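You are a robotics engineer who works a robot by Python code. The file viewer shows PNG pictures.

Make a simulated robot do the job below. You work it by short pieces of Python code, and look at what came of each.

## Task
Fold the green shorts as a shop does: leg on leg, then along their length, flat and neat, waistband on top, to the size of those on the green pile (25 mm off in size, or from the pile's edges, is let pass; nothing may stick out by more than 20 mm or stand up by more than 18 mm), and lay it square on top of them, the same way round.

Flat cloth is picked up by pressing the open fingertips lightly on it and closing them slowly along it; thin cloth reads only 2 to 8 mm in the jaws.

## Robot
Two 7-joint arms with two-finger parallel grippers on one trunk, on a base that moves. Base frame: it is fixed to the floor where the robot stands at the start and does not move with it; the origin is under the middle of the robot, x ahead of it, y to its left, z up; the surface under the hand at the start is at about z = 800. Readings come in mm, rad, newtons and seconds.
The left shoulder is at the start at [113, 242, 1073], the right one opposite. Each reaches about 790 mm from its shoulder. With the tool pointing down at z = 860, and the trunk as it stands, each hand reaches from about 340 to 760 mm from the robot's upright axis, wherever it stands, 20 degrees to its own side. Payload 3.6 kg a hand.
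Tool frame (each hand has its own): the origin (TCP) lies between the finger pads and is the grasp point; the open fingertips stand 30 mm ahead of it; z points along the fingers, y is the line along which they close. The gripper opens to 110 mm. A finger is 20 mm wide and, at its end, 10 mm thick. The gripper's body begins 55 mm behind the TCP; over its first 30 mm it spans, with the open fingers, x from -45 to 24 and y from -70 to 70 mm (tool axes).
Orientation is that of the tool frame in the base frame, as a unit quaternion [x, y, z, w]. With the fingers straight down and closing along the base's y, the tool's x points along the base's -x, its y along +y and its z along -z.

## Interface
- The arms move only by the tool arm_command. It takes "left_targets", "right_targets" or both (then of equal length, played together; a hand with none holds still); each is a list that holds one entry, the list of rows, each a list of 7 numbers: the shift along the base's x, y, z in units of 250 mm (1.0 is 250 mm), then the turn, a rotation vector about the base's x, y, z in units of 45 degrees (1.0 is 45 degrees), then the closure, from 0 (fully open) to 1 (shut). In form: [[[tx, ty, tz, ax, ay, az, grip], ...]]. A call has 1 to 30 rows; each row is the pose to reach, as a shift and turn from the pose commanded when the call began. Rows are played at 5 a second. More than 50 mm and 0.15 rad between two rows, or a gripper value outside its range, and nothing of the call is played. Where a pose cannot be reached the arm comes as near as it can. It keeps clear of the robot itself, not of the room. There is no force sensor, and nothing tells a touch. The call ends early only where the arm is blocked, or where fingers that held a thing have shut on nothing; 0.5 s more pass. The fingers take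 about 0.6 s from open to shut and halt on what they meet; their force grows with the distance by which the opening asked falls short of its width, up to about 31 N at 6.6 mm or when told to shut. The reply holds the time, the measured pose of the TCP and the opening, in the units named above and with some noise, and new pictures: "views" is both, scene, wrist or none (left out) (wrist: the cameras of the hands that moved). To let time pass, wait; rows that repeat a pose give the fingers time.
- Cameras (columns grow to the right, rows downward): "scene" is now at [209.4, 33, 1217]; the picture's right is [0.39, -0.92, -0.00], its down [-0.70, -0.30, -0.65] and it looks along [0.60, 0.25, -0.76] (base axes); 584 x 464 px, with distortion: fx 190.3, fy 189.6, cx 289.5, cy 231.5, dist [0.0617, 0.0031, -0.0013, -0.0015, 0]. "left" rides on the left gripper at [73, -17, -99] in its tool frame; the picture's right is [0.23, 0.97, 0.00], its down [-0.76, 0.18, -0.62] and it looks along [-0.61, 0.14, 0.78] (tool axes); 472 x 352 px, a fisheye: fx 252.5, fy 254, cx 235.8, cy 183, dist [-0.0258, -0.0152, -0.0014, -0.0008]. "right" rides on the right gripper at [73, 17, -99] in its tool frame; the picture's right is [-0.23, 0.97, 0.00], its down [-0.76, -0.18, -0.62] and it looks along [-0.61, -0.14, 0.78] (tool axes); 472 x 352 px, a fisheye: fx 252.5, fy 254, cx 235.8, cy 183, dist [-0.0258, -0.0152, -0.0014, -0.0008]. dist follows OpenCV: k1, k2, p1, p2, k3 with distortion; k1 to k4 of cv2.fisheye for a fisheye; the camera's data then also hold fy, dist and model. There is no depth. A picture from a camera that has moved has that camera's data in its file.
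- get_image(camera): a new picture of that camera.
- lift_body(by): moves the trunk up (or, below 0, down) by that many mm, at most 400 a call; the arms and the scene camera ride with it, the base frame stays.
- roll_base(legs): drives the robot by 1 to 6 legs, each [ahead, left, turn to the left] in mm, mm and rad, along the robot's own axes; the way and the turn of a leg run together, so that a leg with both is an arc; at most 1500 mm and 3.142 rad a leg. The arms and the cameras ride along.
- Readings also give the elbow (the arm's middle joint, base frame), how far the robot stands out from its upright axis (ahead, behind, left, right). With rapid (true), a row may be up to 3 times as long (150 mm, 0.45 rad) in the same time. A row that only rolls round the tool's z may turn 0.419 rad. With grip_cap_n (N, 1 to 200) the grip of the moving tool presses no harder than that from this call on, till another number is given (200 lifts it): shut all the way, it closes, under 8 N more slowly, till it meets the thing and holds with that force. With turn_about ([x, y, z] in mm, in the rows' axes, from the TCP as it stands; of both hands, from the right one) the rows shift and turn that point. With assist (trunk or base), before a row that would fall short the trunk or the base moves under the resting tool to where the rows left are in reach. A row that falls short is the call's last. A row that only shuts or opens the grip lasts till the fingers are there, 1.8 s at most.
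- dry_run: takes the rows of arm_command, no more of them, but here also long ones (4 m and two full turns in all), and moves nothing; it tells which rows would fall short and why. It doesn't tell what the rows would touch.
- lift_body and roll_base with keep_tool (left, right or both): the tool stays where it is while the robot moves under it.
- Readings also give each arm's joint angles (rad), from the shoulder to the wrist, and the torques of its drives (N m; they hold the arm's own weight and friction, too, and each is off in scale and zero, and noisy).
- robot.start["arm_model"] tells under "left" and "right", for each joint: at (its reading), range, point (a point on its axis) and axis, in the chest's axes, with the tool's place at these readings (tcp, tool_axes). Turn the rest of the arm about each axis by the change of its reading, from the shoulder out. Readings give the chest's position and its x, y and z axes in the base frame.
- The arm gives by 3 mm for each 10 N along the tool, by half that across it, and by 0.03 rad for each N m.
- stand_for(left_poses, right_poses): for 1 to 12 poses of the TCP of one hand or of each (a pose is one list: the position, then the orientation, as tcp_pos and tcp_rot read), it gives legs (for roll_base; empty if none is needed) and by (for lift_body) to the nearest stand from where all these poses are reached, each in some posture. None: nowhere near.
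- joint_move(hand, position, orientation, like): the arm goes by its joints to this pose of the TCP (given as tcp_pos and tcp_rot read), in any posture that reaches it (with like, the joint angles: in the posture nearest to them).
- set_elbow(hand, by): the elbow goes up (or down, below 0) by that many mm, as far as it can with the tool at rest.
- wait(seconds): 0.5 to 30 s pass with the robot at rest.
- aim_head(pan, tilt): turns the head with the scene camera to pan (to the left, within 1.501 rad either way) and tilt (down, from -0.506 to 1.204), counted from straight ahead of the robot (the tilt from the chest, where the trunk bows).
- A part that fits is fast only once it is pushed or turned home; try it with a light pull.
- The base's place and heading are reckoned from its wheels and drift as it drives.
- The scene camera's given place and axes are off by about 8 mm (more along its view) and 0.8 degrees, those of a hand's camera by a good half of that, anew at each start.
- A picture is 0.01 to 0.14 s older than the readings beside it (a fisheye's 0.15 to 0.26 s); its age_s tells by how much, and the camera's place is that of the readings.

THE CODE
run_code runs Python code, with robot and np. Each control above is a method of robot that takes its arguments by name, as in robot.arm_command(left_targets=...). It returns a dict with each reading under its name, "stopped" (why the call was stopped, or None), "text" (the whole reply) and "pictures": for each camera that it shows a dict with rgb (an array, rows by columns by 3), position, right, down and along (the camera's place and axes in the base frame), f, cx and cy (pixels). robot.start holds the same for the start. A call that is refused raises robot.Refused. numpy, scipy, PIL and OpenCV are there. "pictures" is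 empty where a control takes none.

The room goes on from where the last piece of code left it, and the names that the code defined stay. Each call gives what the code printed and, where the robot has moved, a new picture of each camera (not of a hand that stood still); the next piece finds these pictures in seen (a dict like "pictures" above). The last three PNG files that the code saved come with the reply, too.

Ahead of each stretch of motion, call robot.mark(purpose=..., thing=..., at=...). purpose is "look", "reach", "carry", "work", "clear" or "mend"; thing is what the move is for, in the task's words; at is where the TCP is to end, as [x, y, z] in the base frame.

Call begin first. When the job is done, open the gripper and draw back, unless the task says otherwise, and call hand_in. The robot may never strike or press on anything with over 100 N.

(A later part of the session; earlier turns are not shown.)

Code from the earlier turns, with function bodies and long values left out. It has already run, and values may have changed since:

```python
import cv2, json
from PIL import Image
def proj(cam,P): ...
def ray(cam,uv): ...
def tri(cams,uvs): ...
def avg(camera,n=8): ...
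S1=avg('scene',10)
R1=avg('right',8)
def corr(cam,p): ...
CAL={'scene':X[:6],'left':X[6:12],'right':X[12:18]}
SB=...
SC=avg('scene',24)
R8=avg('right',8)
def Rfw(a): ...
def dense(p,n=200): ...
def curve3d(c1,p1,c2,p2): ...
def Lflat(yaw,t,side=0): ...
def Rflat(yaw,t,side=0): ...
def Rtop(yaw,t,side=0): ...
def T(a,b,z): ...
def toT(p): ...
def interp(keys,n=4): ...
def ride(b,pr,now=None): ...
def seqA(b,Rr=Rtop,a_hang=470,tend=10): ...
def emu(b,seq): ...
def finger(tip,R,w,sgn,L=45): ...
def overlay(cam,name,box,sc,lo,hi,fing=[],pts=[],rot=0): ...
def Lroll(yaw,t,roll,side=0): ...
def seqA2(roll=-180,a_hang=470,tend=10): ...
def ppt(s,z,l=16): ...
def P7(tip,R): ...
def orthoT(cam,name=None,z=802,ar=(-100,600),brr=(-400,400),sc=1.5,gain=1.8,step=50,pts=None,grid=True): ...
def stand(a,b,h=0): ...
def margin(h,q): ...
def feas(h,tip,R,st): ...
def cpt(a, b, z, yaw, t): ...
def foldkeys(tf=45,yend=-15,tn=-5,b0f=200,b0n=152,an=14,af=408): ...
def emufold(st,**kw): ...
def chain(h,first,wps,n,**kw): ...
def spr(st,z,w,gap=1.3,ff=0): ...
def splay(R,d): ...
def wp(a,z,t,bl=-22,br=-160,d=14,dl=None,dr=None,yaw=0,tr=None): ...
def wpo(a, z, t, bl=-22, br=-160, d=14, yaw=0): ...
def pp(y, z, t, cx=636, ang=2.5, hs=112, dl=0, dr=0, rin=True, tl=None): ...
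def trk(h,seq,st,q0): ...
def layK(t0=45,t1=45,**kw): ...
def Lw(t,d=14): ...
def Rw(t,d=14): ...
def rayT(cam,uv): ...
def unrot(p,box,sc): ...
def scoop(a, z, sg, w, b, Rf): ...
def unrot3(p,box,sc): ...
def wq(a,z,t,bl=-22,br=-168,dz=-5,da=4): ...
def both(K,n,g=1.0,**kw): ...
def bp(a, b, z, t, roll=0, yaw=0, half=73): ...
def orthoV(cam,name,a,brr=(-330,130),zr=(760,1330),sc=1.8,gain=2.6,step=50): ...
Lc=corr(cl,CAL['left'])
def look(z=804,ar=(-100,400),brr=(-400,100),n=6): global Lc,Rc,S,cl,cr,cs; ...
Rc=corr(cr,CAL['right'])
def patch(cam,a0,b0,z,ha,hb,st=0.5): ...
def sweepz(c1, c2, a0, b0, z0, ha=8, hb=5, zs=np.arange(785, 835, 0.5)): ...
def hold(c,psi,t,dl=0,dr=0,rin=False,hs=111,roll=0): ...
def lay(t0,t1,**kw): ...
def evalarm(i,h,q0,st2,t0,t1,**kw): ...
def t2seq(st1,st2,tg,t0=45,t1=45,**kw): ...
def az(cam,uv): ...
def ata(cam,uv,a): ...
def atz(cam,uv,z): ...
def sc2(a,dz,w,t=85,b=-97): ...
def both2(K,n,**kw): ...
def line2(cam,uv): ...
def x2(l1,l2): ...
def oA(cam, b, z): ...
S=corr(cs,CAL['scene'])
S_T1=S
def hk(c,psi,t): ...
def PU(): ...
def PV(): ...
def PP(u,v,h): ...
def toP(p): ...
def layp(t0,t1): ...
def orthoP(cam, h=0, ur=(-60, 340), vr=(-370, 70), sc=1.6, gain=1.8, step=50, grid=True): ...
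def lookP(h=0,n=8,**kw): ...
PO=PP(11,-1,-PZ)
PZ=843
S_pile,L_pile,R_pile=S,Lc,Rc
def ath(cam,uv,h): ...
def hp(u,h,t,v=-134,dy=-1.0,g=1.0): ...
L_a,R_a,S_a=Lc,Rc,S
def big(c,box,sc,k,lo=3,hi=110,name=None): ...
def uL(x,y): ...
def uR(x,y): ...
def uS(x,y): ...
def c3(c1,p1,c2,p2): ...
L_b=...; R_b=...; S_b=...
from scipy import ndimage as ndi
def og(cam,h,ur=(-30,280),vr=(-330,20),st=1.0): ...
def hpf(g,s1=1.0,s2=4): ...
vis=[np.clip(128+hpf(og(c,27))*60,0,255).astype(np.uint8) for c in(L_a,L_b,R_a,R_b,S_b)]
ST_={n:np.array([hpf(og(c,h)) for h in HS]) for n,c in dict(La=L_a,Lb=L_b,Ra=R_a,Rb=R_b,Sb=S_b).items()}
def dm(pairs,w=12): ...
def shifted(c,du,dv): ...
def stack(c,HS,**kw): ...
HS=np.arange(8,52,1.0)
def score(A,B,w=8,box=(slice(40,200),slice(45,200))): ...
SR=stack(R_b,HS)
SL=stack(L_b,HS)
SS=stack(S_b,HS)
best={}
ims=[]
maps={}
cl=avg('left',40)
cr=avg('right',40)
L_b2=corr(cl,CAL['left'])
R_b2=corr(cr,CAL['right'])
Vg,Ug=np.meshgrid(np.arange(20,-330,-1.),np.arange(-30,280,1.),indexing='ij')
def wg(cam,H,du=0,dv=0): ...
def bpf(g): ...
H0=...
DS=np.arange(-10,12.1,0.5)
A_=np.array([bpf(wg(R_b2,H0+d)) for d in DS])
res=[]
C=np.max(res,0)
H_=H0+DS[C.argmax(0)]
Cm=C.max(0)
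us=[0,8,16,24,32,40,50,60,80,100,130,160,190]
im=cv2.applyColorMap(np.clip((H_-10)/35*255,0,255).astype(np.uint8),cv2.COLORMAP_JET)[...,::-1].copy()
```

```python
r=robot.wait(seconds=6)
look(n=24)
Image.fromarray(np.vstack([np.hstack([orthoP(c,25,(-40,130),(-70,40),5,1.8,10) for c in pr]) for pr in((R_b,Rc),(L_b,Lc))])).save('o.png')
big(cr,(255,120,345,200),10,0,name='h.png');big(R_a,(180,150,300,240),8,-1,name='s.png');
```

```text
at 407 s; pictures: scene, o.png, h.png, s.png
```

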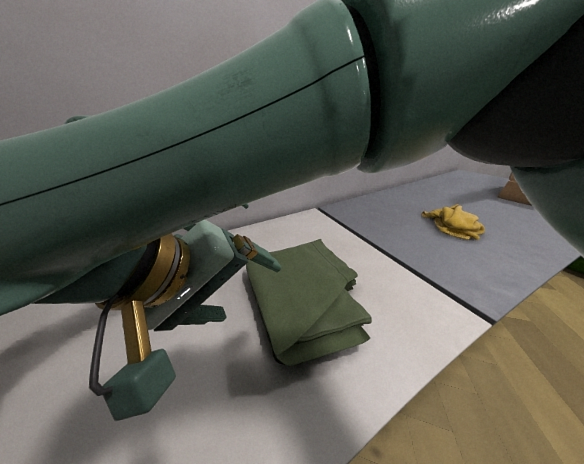

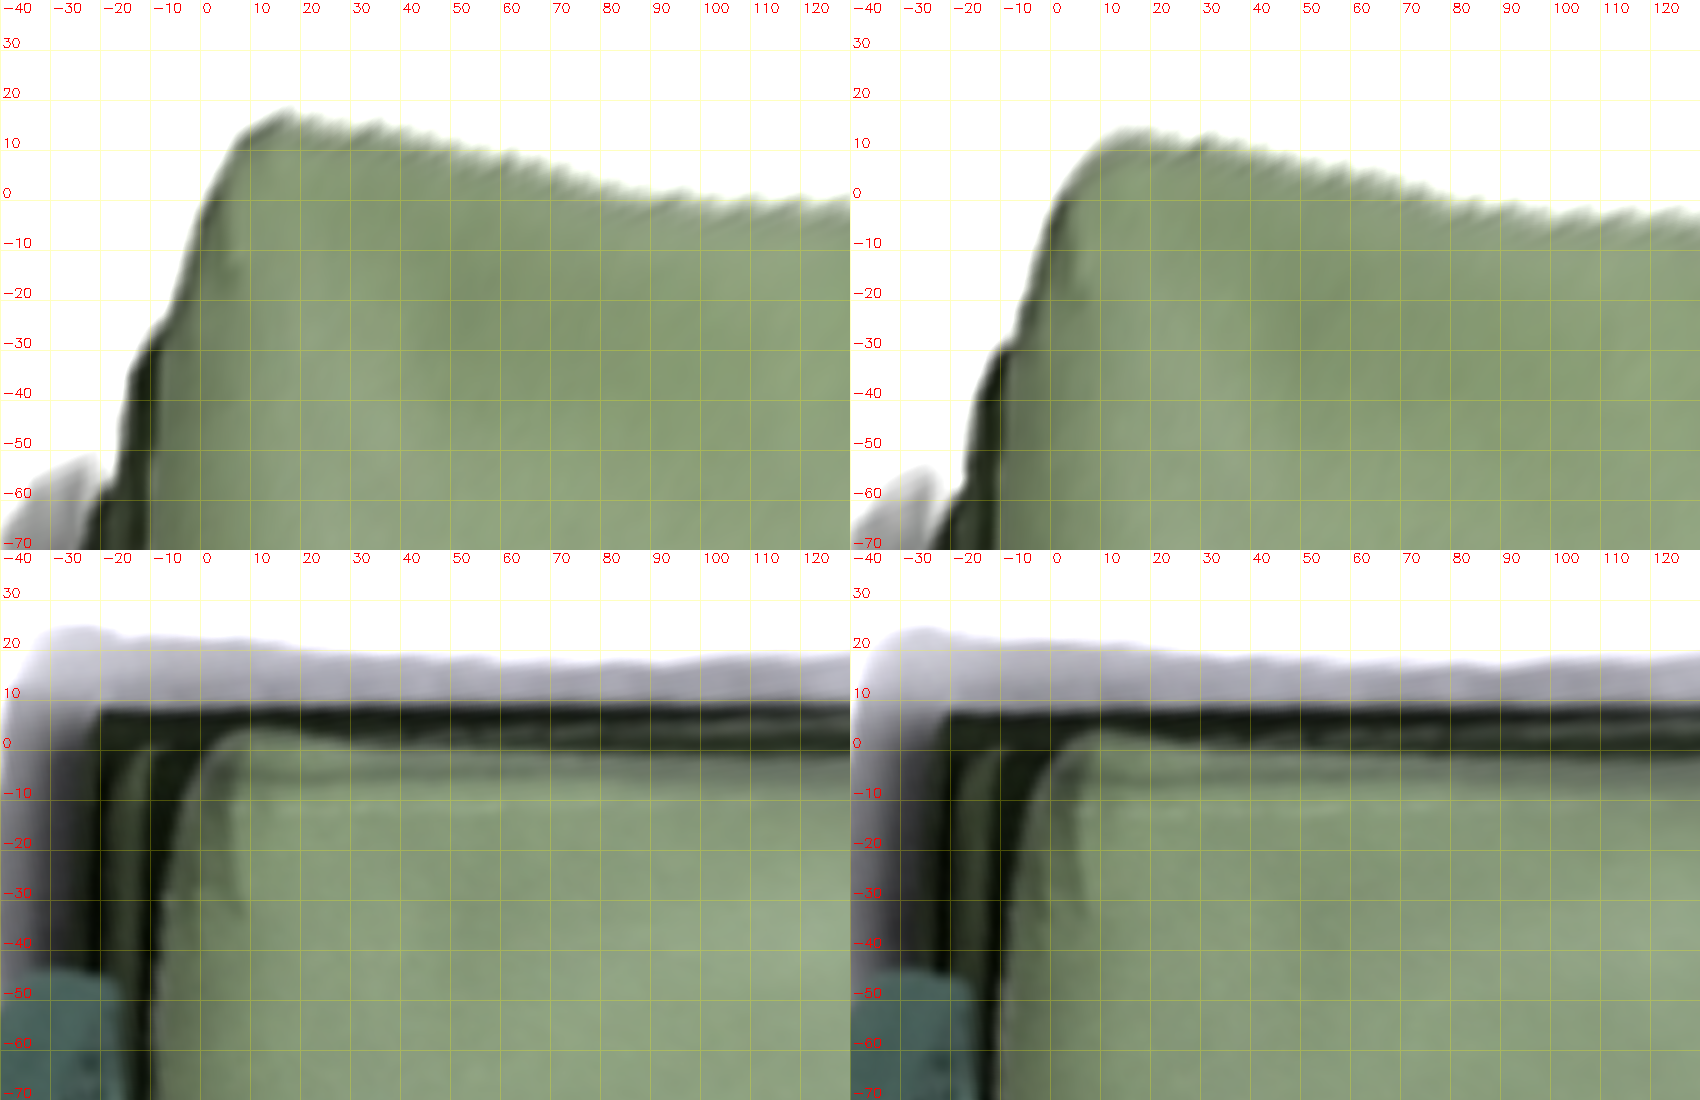

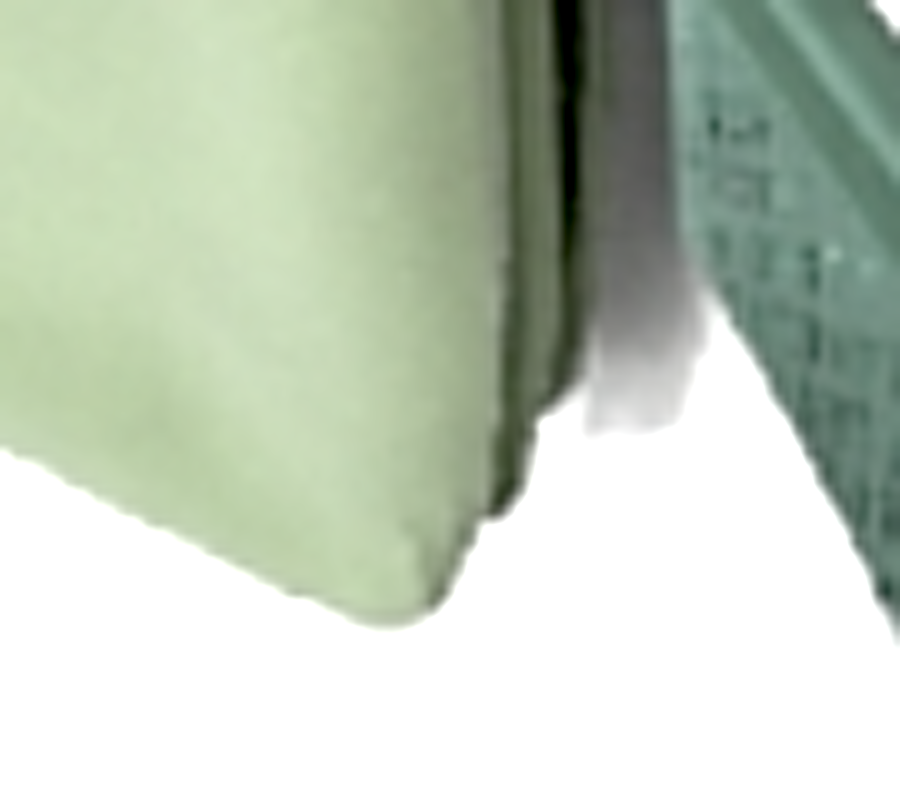

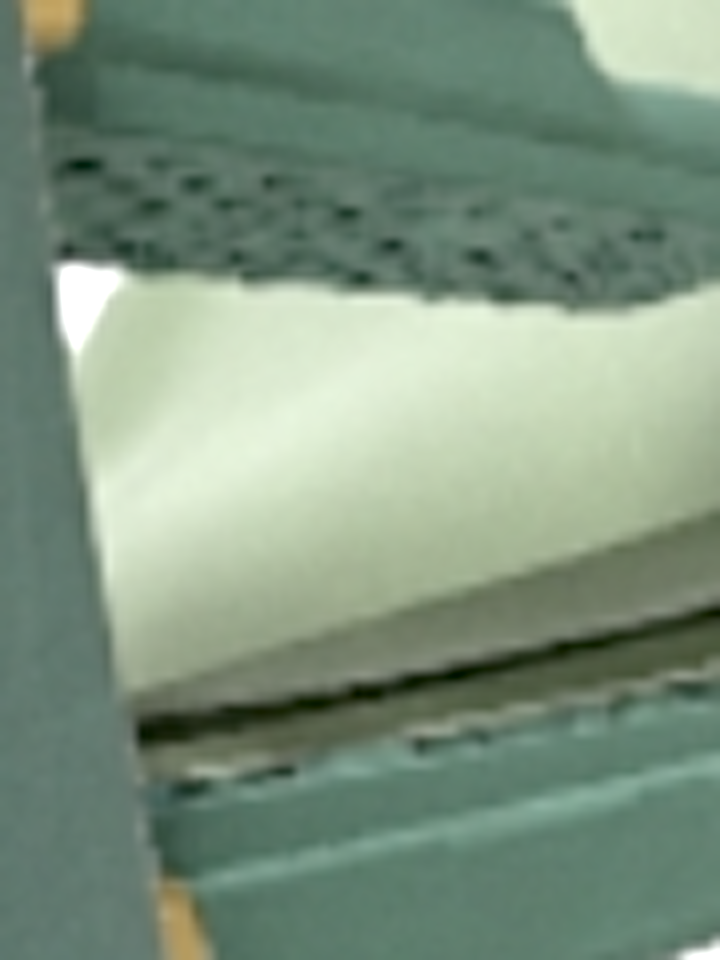

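```python
def patchP(cam,u0,v0,h,hu,hv,st=0.5):
    U_,V_=np.meshgrid(np.arange(-hu,hu+.1,st)+u0,np.arange(-hv,hv+.1,st)+v0,indexing='ij')
    uv=proj(cam,PO+U_[...,None]*PU()+V_[...,None]*PV()+np.array([0,0,PZ+h])).astype(np.float32)
    g=cv2.remap(np.log(cam['f32'].mean(2)+2),uv[...,0],uv[...,1],cv2.INTER_CUBIC);return ndi.gaussian_filter(g,1.5)-ndi.gaussian_filter(g,8)
def sweepP(c1,c2,u0,v0,h0,hu=7,hv=5):
    o=toP(c1['position']);q=np.array([u0,v0,h0]);best=[]
    for h in np.arange(0,50,0.5):
        p=o+(q-o)*(h-o[2])/(h0-o[2]);x,y=patchP(c1,p[0],p[1],h,hu,hv),patchP(c2,p[0],p[1],h,hu,hv);x=x-x.mean();y=y-y.mean()
        best.append(((x*y).sum()/np.sqrt((x*x).sum()*(y*y).sum()+1e-12),p))
    b=max(best,key=lambda t:t[0]);return b[1].round(0).tolist(),round(float(b[0]),2)
for nm,pts in[('top half edge',[(10,-274),(30,-270),(50,-263),(75,-254),(100,-244),(130,-231),(160,-217)]),('A edge',[(60,-273),(90,-278),(120,-281),(150,-285),(185,-289)]),('band',[(215,-185),(255,-172),(212,-100),(245,-60)]),('main',[(185,-100),(190,-50)])]:
    print(nm,[sweepP(R_b2,R_a,u,v,25) for u,v in pts])
# outline of the bare pile (scene picture before laying) drawn over the present one
a_=orthoP(S_pile,-3,(-60,320),(-370,50),2.2,2.2,grid=False);b_=orthoP(S,20,(-60,320),(-370,50),2.2,1.8)
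m=((a_[...,1].astype(int)-a_[...,2]>12)&(a_.mean(2)<190)).astype(np.uint8);m=ndi.binary_fill_holes(ndi.binary_opening(m,iterations=3)).astype(np.uint8)
cn=max(cv2.findContours(m,cv2.RETR_EXTERNAL,cv2.CHAIN_APPROX_NONE)[0],key=len);cv2.polylines(b_,[cn],True,(255,0,255),1)
Image.fromarray(np.hstack([a_,b_])).save('o.png')
```

```text
top half edge [([14.0, -272.0, 17.0], 0.93), ([37.0, -266.0, 14.0], 0.93), ([56.0, -260.0, 17.0], 0.86), ([89.0, -247.0, 8.0], 0.96), ([97.0, -245.0, 28.0], 0.31), ([147.0, -223.0, 9.0], 0.98), ([190.0, -203.0, 0.0], 0.92)]
A edge [([66.0, -271.0, 17.0], 0.73), ([86.0, -279.0, 30.0], 0.76), ([126.0, -279.0, 20.0], 0.81), ([161.0, -283.0, 15.0], 0.87), ([191.0, -288.0, 20.0], 0.88)]
band [([223.0, -181.0, 20.0], 0.89), ([259.0, -170.0, 22.0], 0.91), ([180.0, -124.0, 47.0], 0.65), ([246.0, -59.0, 24.0], 0.93)]
main [([157.0, -123.0, 46.0], 0.59), ([198.0, -42.0, 19.0], 0.96)]
at 407 s; pictures: o.png
```

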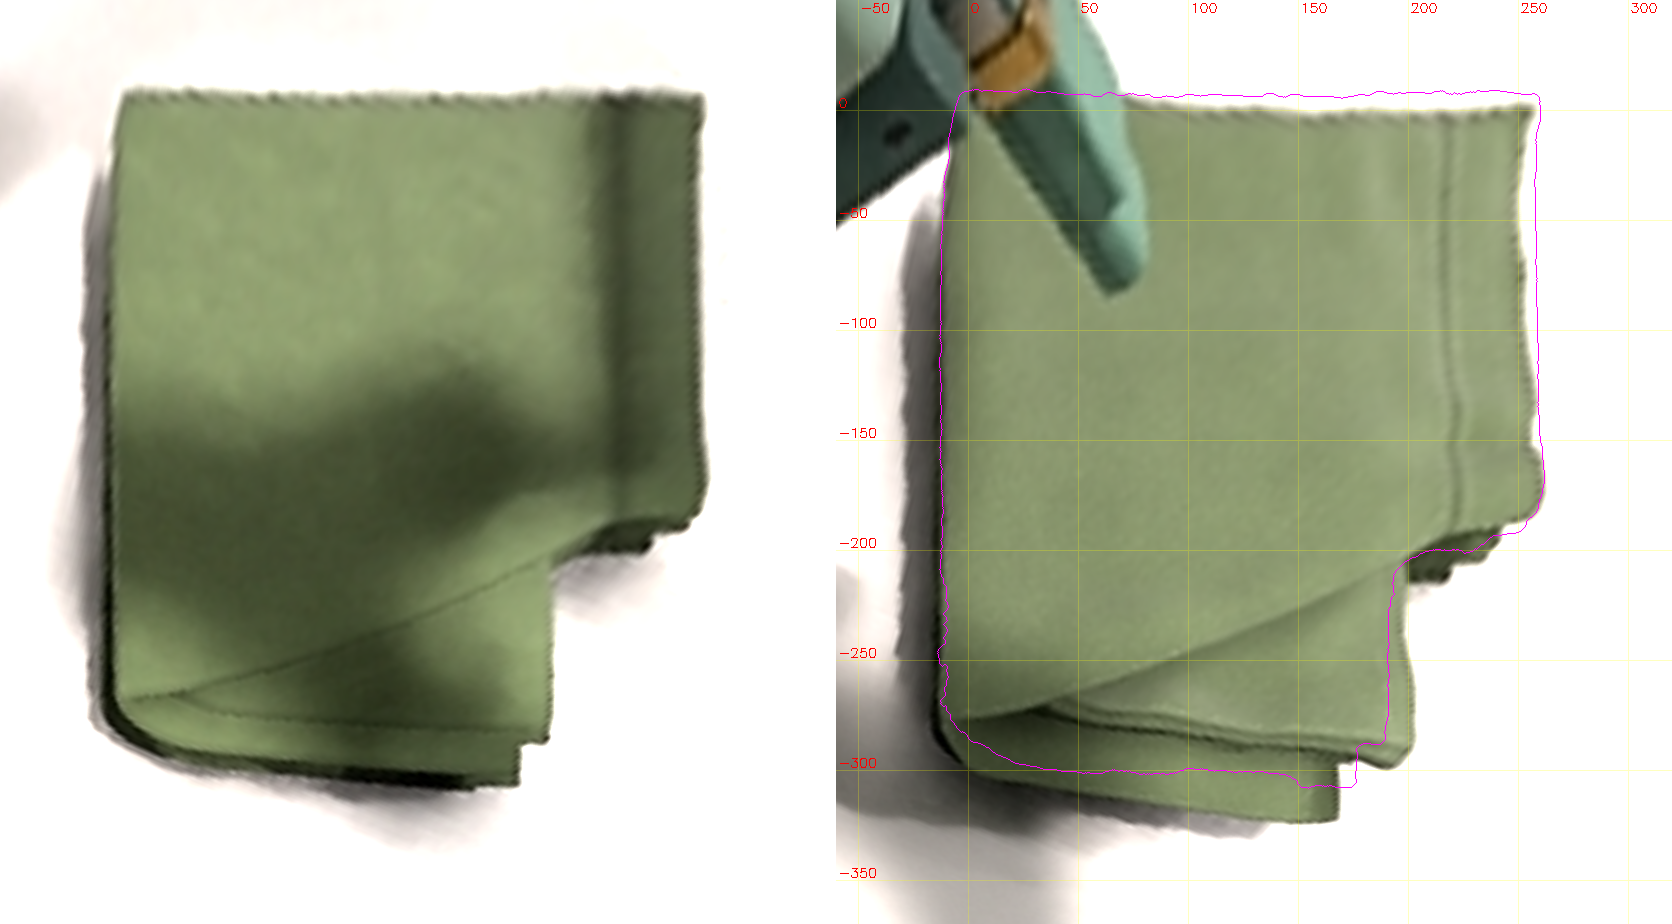

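```python
def crop(c,P_,half,sc):
    uv=proj(c,np.array([P_]))[0];x0,y0=int(uv[0]-half),int(uv[1]-half);x0=max(x0,0);y0=max(y0,0)
    f=c.get('f32',c['rgb'].astype(np.float32))[y0:y0+2*half,x0:x0+2*half]
    im=np.zeros((2*half*sc,2*half*sc,3),np.uint8);a=cv2.resize(f,None,fx=sc,fy=sc,interpolation=cv2.INTER_CUBIC);im[:a.shape[0],:a.shape[1]]=(np.clip(a/150,0,1)**0.55*255).astype(np.uint8);return im,(x0,y0)
CS={'S_pile':S_pile,'S_T1':S_T1,'R1':R1,'S1':S1,'SC':SC,'R8':R8,'SB':SB,'L_pile':L_pile};ims=[];ORG={}
for n,c in CS.items():
    im,ORG[n]=crop(c,PP(170,-285,-20),24,10);cv2.putText(im,n,(5,25),0,0.8,(255,0,0),2);ims.append(im)
Image.fromarray(np.vstack([np.hstack(ims[:4]),np.hstack(ims[4:])])).save('a.png');print(ORG)
```

```text
{'S_pile': (329, 306), 'S_T1': (402, 232), 'R1': (40, 148), 'S1': (314, 184), 'SC': (343, 257), 'R8': (292, 103), 'SB': (428, 224), 'L_pile': (13, 220)}
at 407 s; pictures: a.png
```

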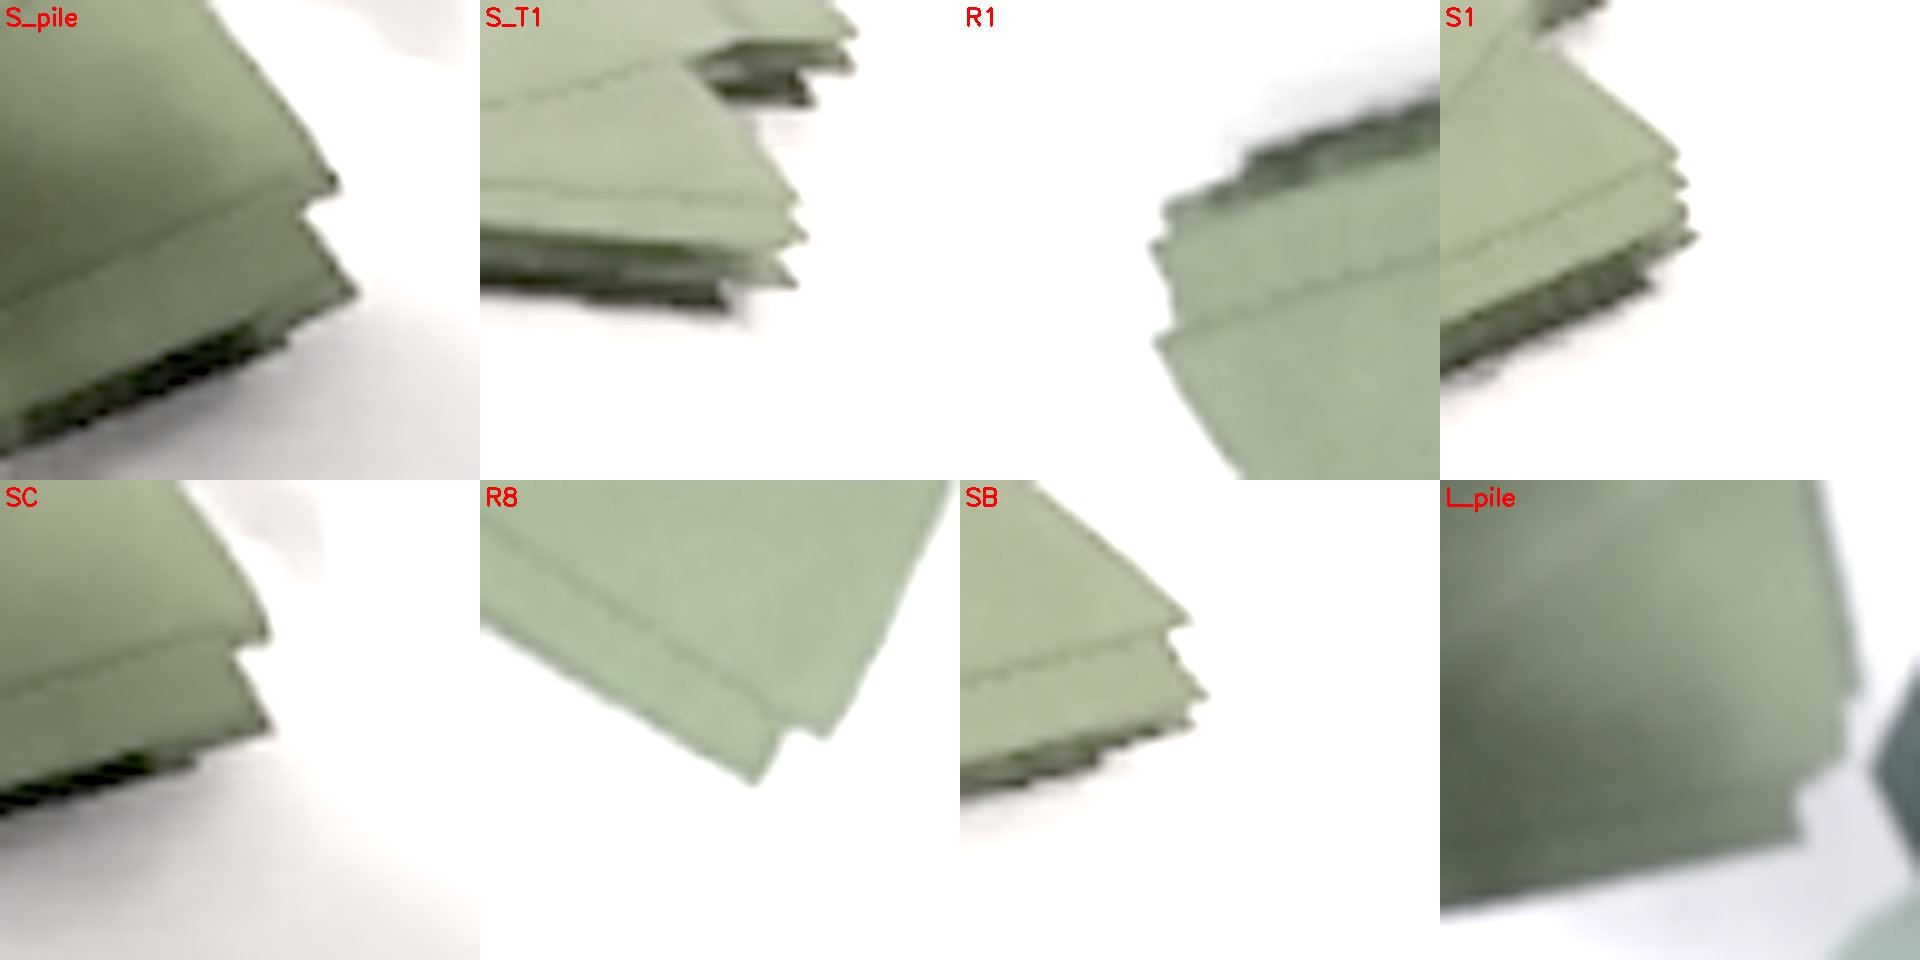

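```python
OFF={n:(480*(i%4),480*(i//4)) for i,n in enumerate(CS)}
px=lambda n,x,y:(ORG[n][0]+(x-OFF[n][0]+0.5)/10-0.5,ORG[n][1]+(y-OFF[n][1]+0.5)/10-0.5)
Acorn={'S_pile':(341,189),'S_T1':(801,203),'R1':(1153,342),'S1':(1681,156),'SC':(272,641),'R8':(829,741),'SB':(1193,622),'L_pile':(1845,760)}
PA=PP(196,-287,-2);CC={}
for n,c in CS.items():
    d=ray(c,[px(n,*Acorn[n])])[0];q=c['position']+d*(PA[2]-c['position'][2])/d[2];e=dict(c);e['position']=c['position']+(PA-q);CC[n]=e;print(n,toP(e['position']).round(0),(PA-q).round(0))
def t3(D): 
    p,e=tri([CC[n] for n in D],[px(n,*D[n]) for n in D]);return toP(p).round(1),np.round(e,1)
print('bottom',t3({'S_pile':(290,343),'S_T1':(732,314),'R1':(1243,155),'S1':(1657,288),'SC':(198,764),'SB':(1102,765)}))
print('outer 1',t3({'S_pile':(360,294),'SC':(274,733),'R8':(756,787),'L_pile':(1806,841)}))
for n,pts in{'S_T1':[(808,238),(798,287)],'S1':[(1691,185),(1689,209),(1699,238)],'R1':[(1147,245),(1162,207)],'SB':[(1209,698),(1196,726)]}.items():
    for q in pts: print(n,q,[ath(CC[n],px(n,*q),h)[:2].tolist() for h in(-5,-12,-20,-28)])
```

```text
S_pile [ -50. -441.  408.] [ 2. -8.  0.]
S_T1 [-231. -813.  408.] [ -6. -10.   0.]
R1 [-200. -434.  315.] [ -8. -15.   0.]
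S1 [-171. -586.  374.] [-20. -17.   0.]
SC [ -40. -431.  377.] [-13. -19.   0.]
R8 [-281. -296.  415.] [-11. -11.   0.]
SB [-280. -461.  376.] [-20. -24.   0.]
L_pile [140.  19. 369.] [-1.  2.  0.]
bottom (array([ 185.3, -297.7,  -41.9]), array([2.8, 0. , 2.9, 1.3, 3.5, 2.1]))
outer 1 (array([ 184.7, -305.3,   -5.3]), array([0.7, 0.7, 1.2, 0.3]))
S_T1 (808, 238) [[192.0, -301.0], [199.0, -292.0], [207.0, -283.0], [216.0, -273.0]]
S_T1 (798, 287) [[177.0, -325.0], [184.0, -317.0], [191.0, -308.0], [199.0, -298.0]]
S1 (1691, 185) [[192.0, -296.0], [199.0, -291.0], [207.0, -285.0], [214.0, -279.0]]
S1 (1689, 209) [[184.0, -304.0], [191.0, -299.0], [199.0, -293.0], [206.0, -287.0]]
S1 (1699, 238) [[178.0, -315.0], [185.0, -310.0], [192.0, -305.0], [199.0, -299.0]]
R1 (1147, 245) [[184.0, -305.0], [192.0, -303.0], [202.0, -299.0], [211.0, -296.0]]
R1 (1162, 207) [[173.0, -311.0], [181.0, -309.0], [191.0, -306.0], [200.0, -303.0]]
SB (1209, 698) [[184.0, -305.0], [192.0, -303.0], [202.0, -299.0], [212.0, -296.0]]
SB (1196, 726) [[174.0, -311.0], [182.0, -308.0], [192.0, -305.0], [201.0, -302.0]]
at 407 s; pictures: none, as the robot has not moved
```

Request:
hand_in()

```text
Handed in.
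```

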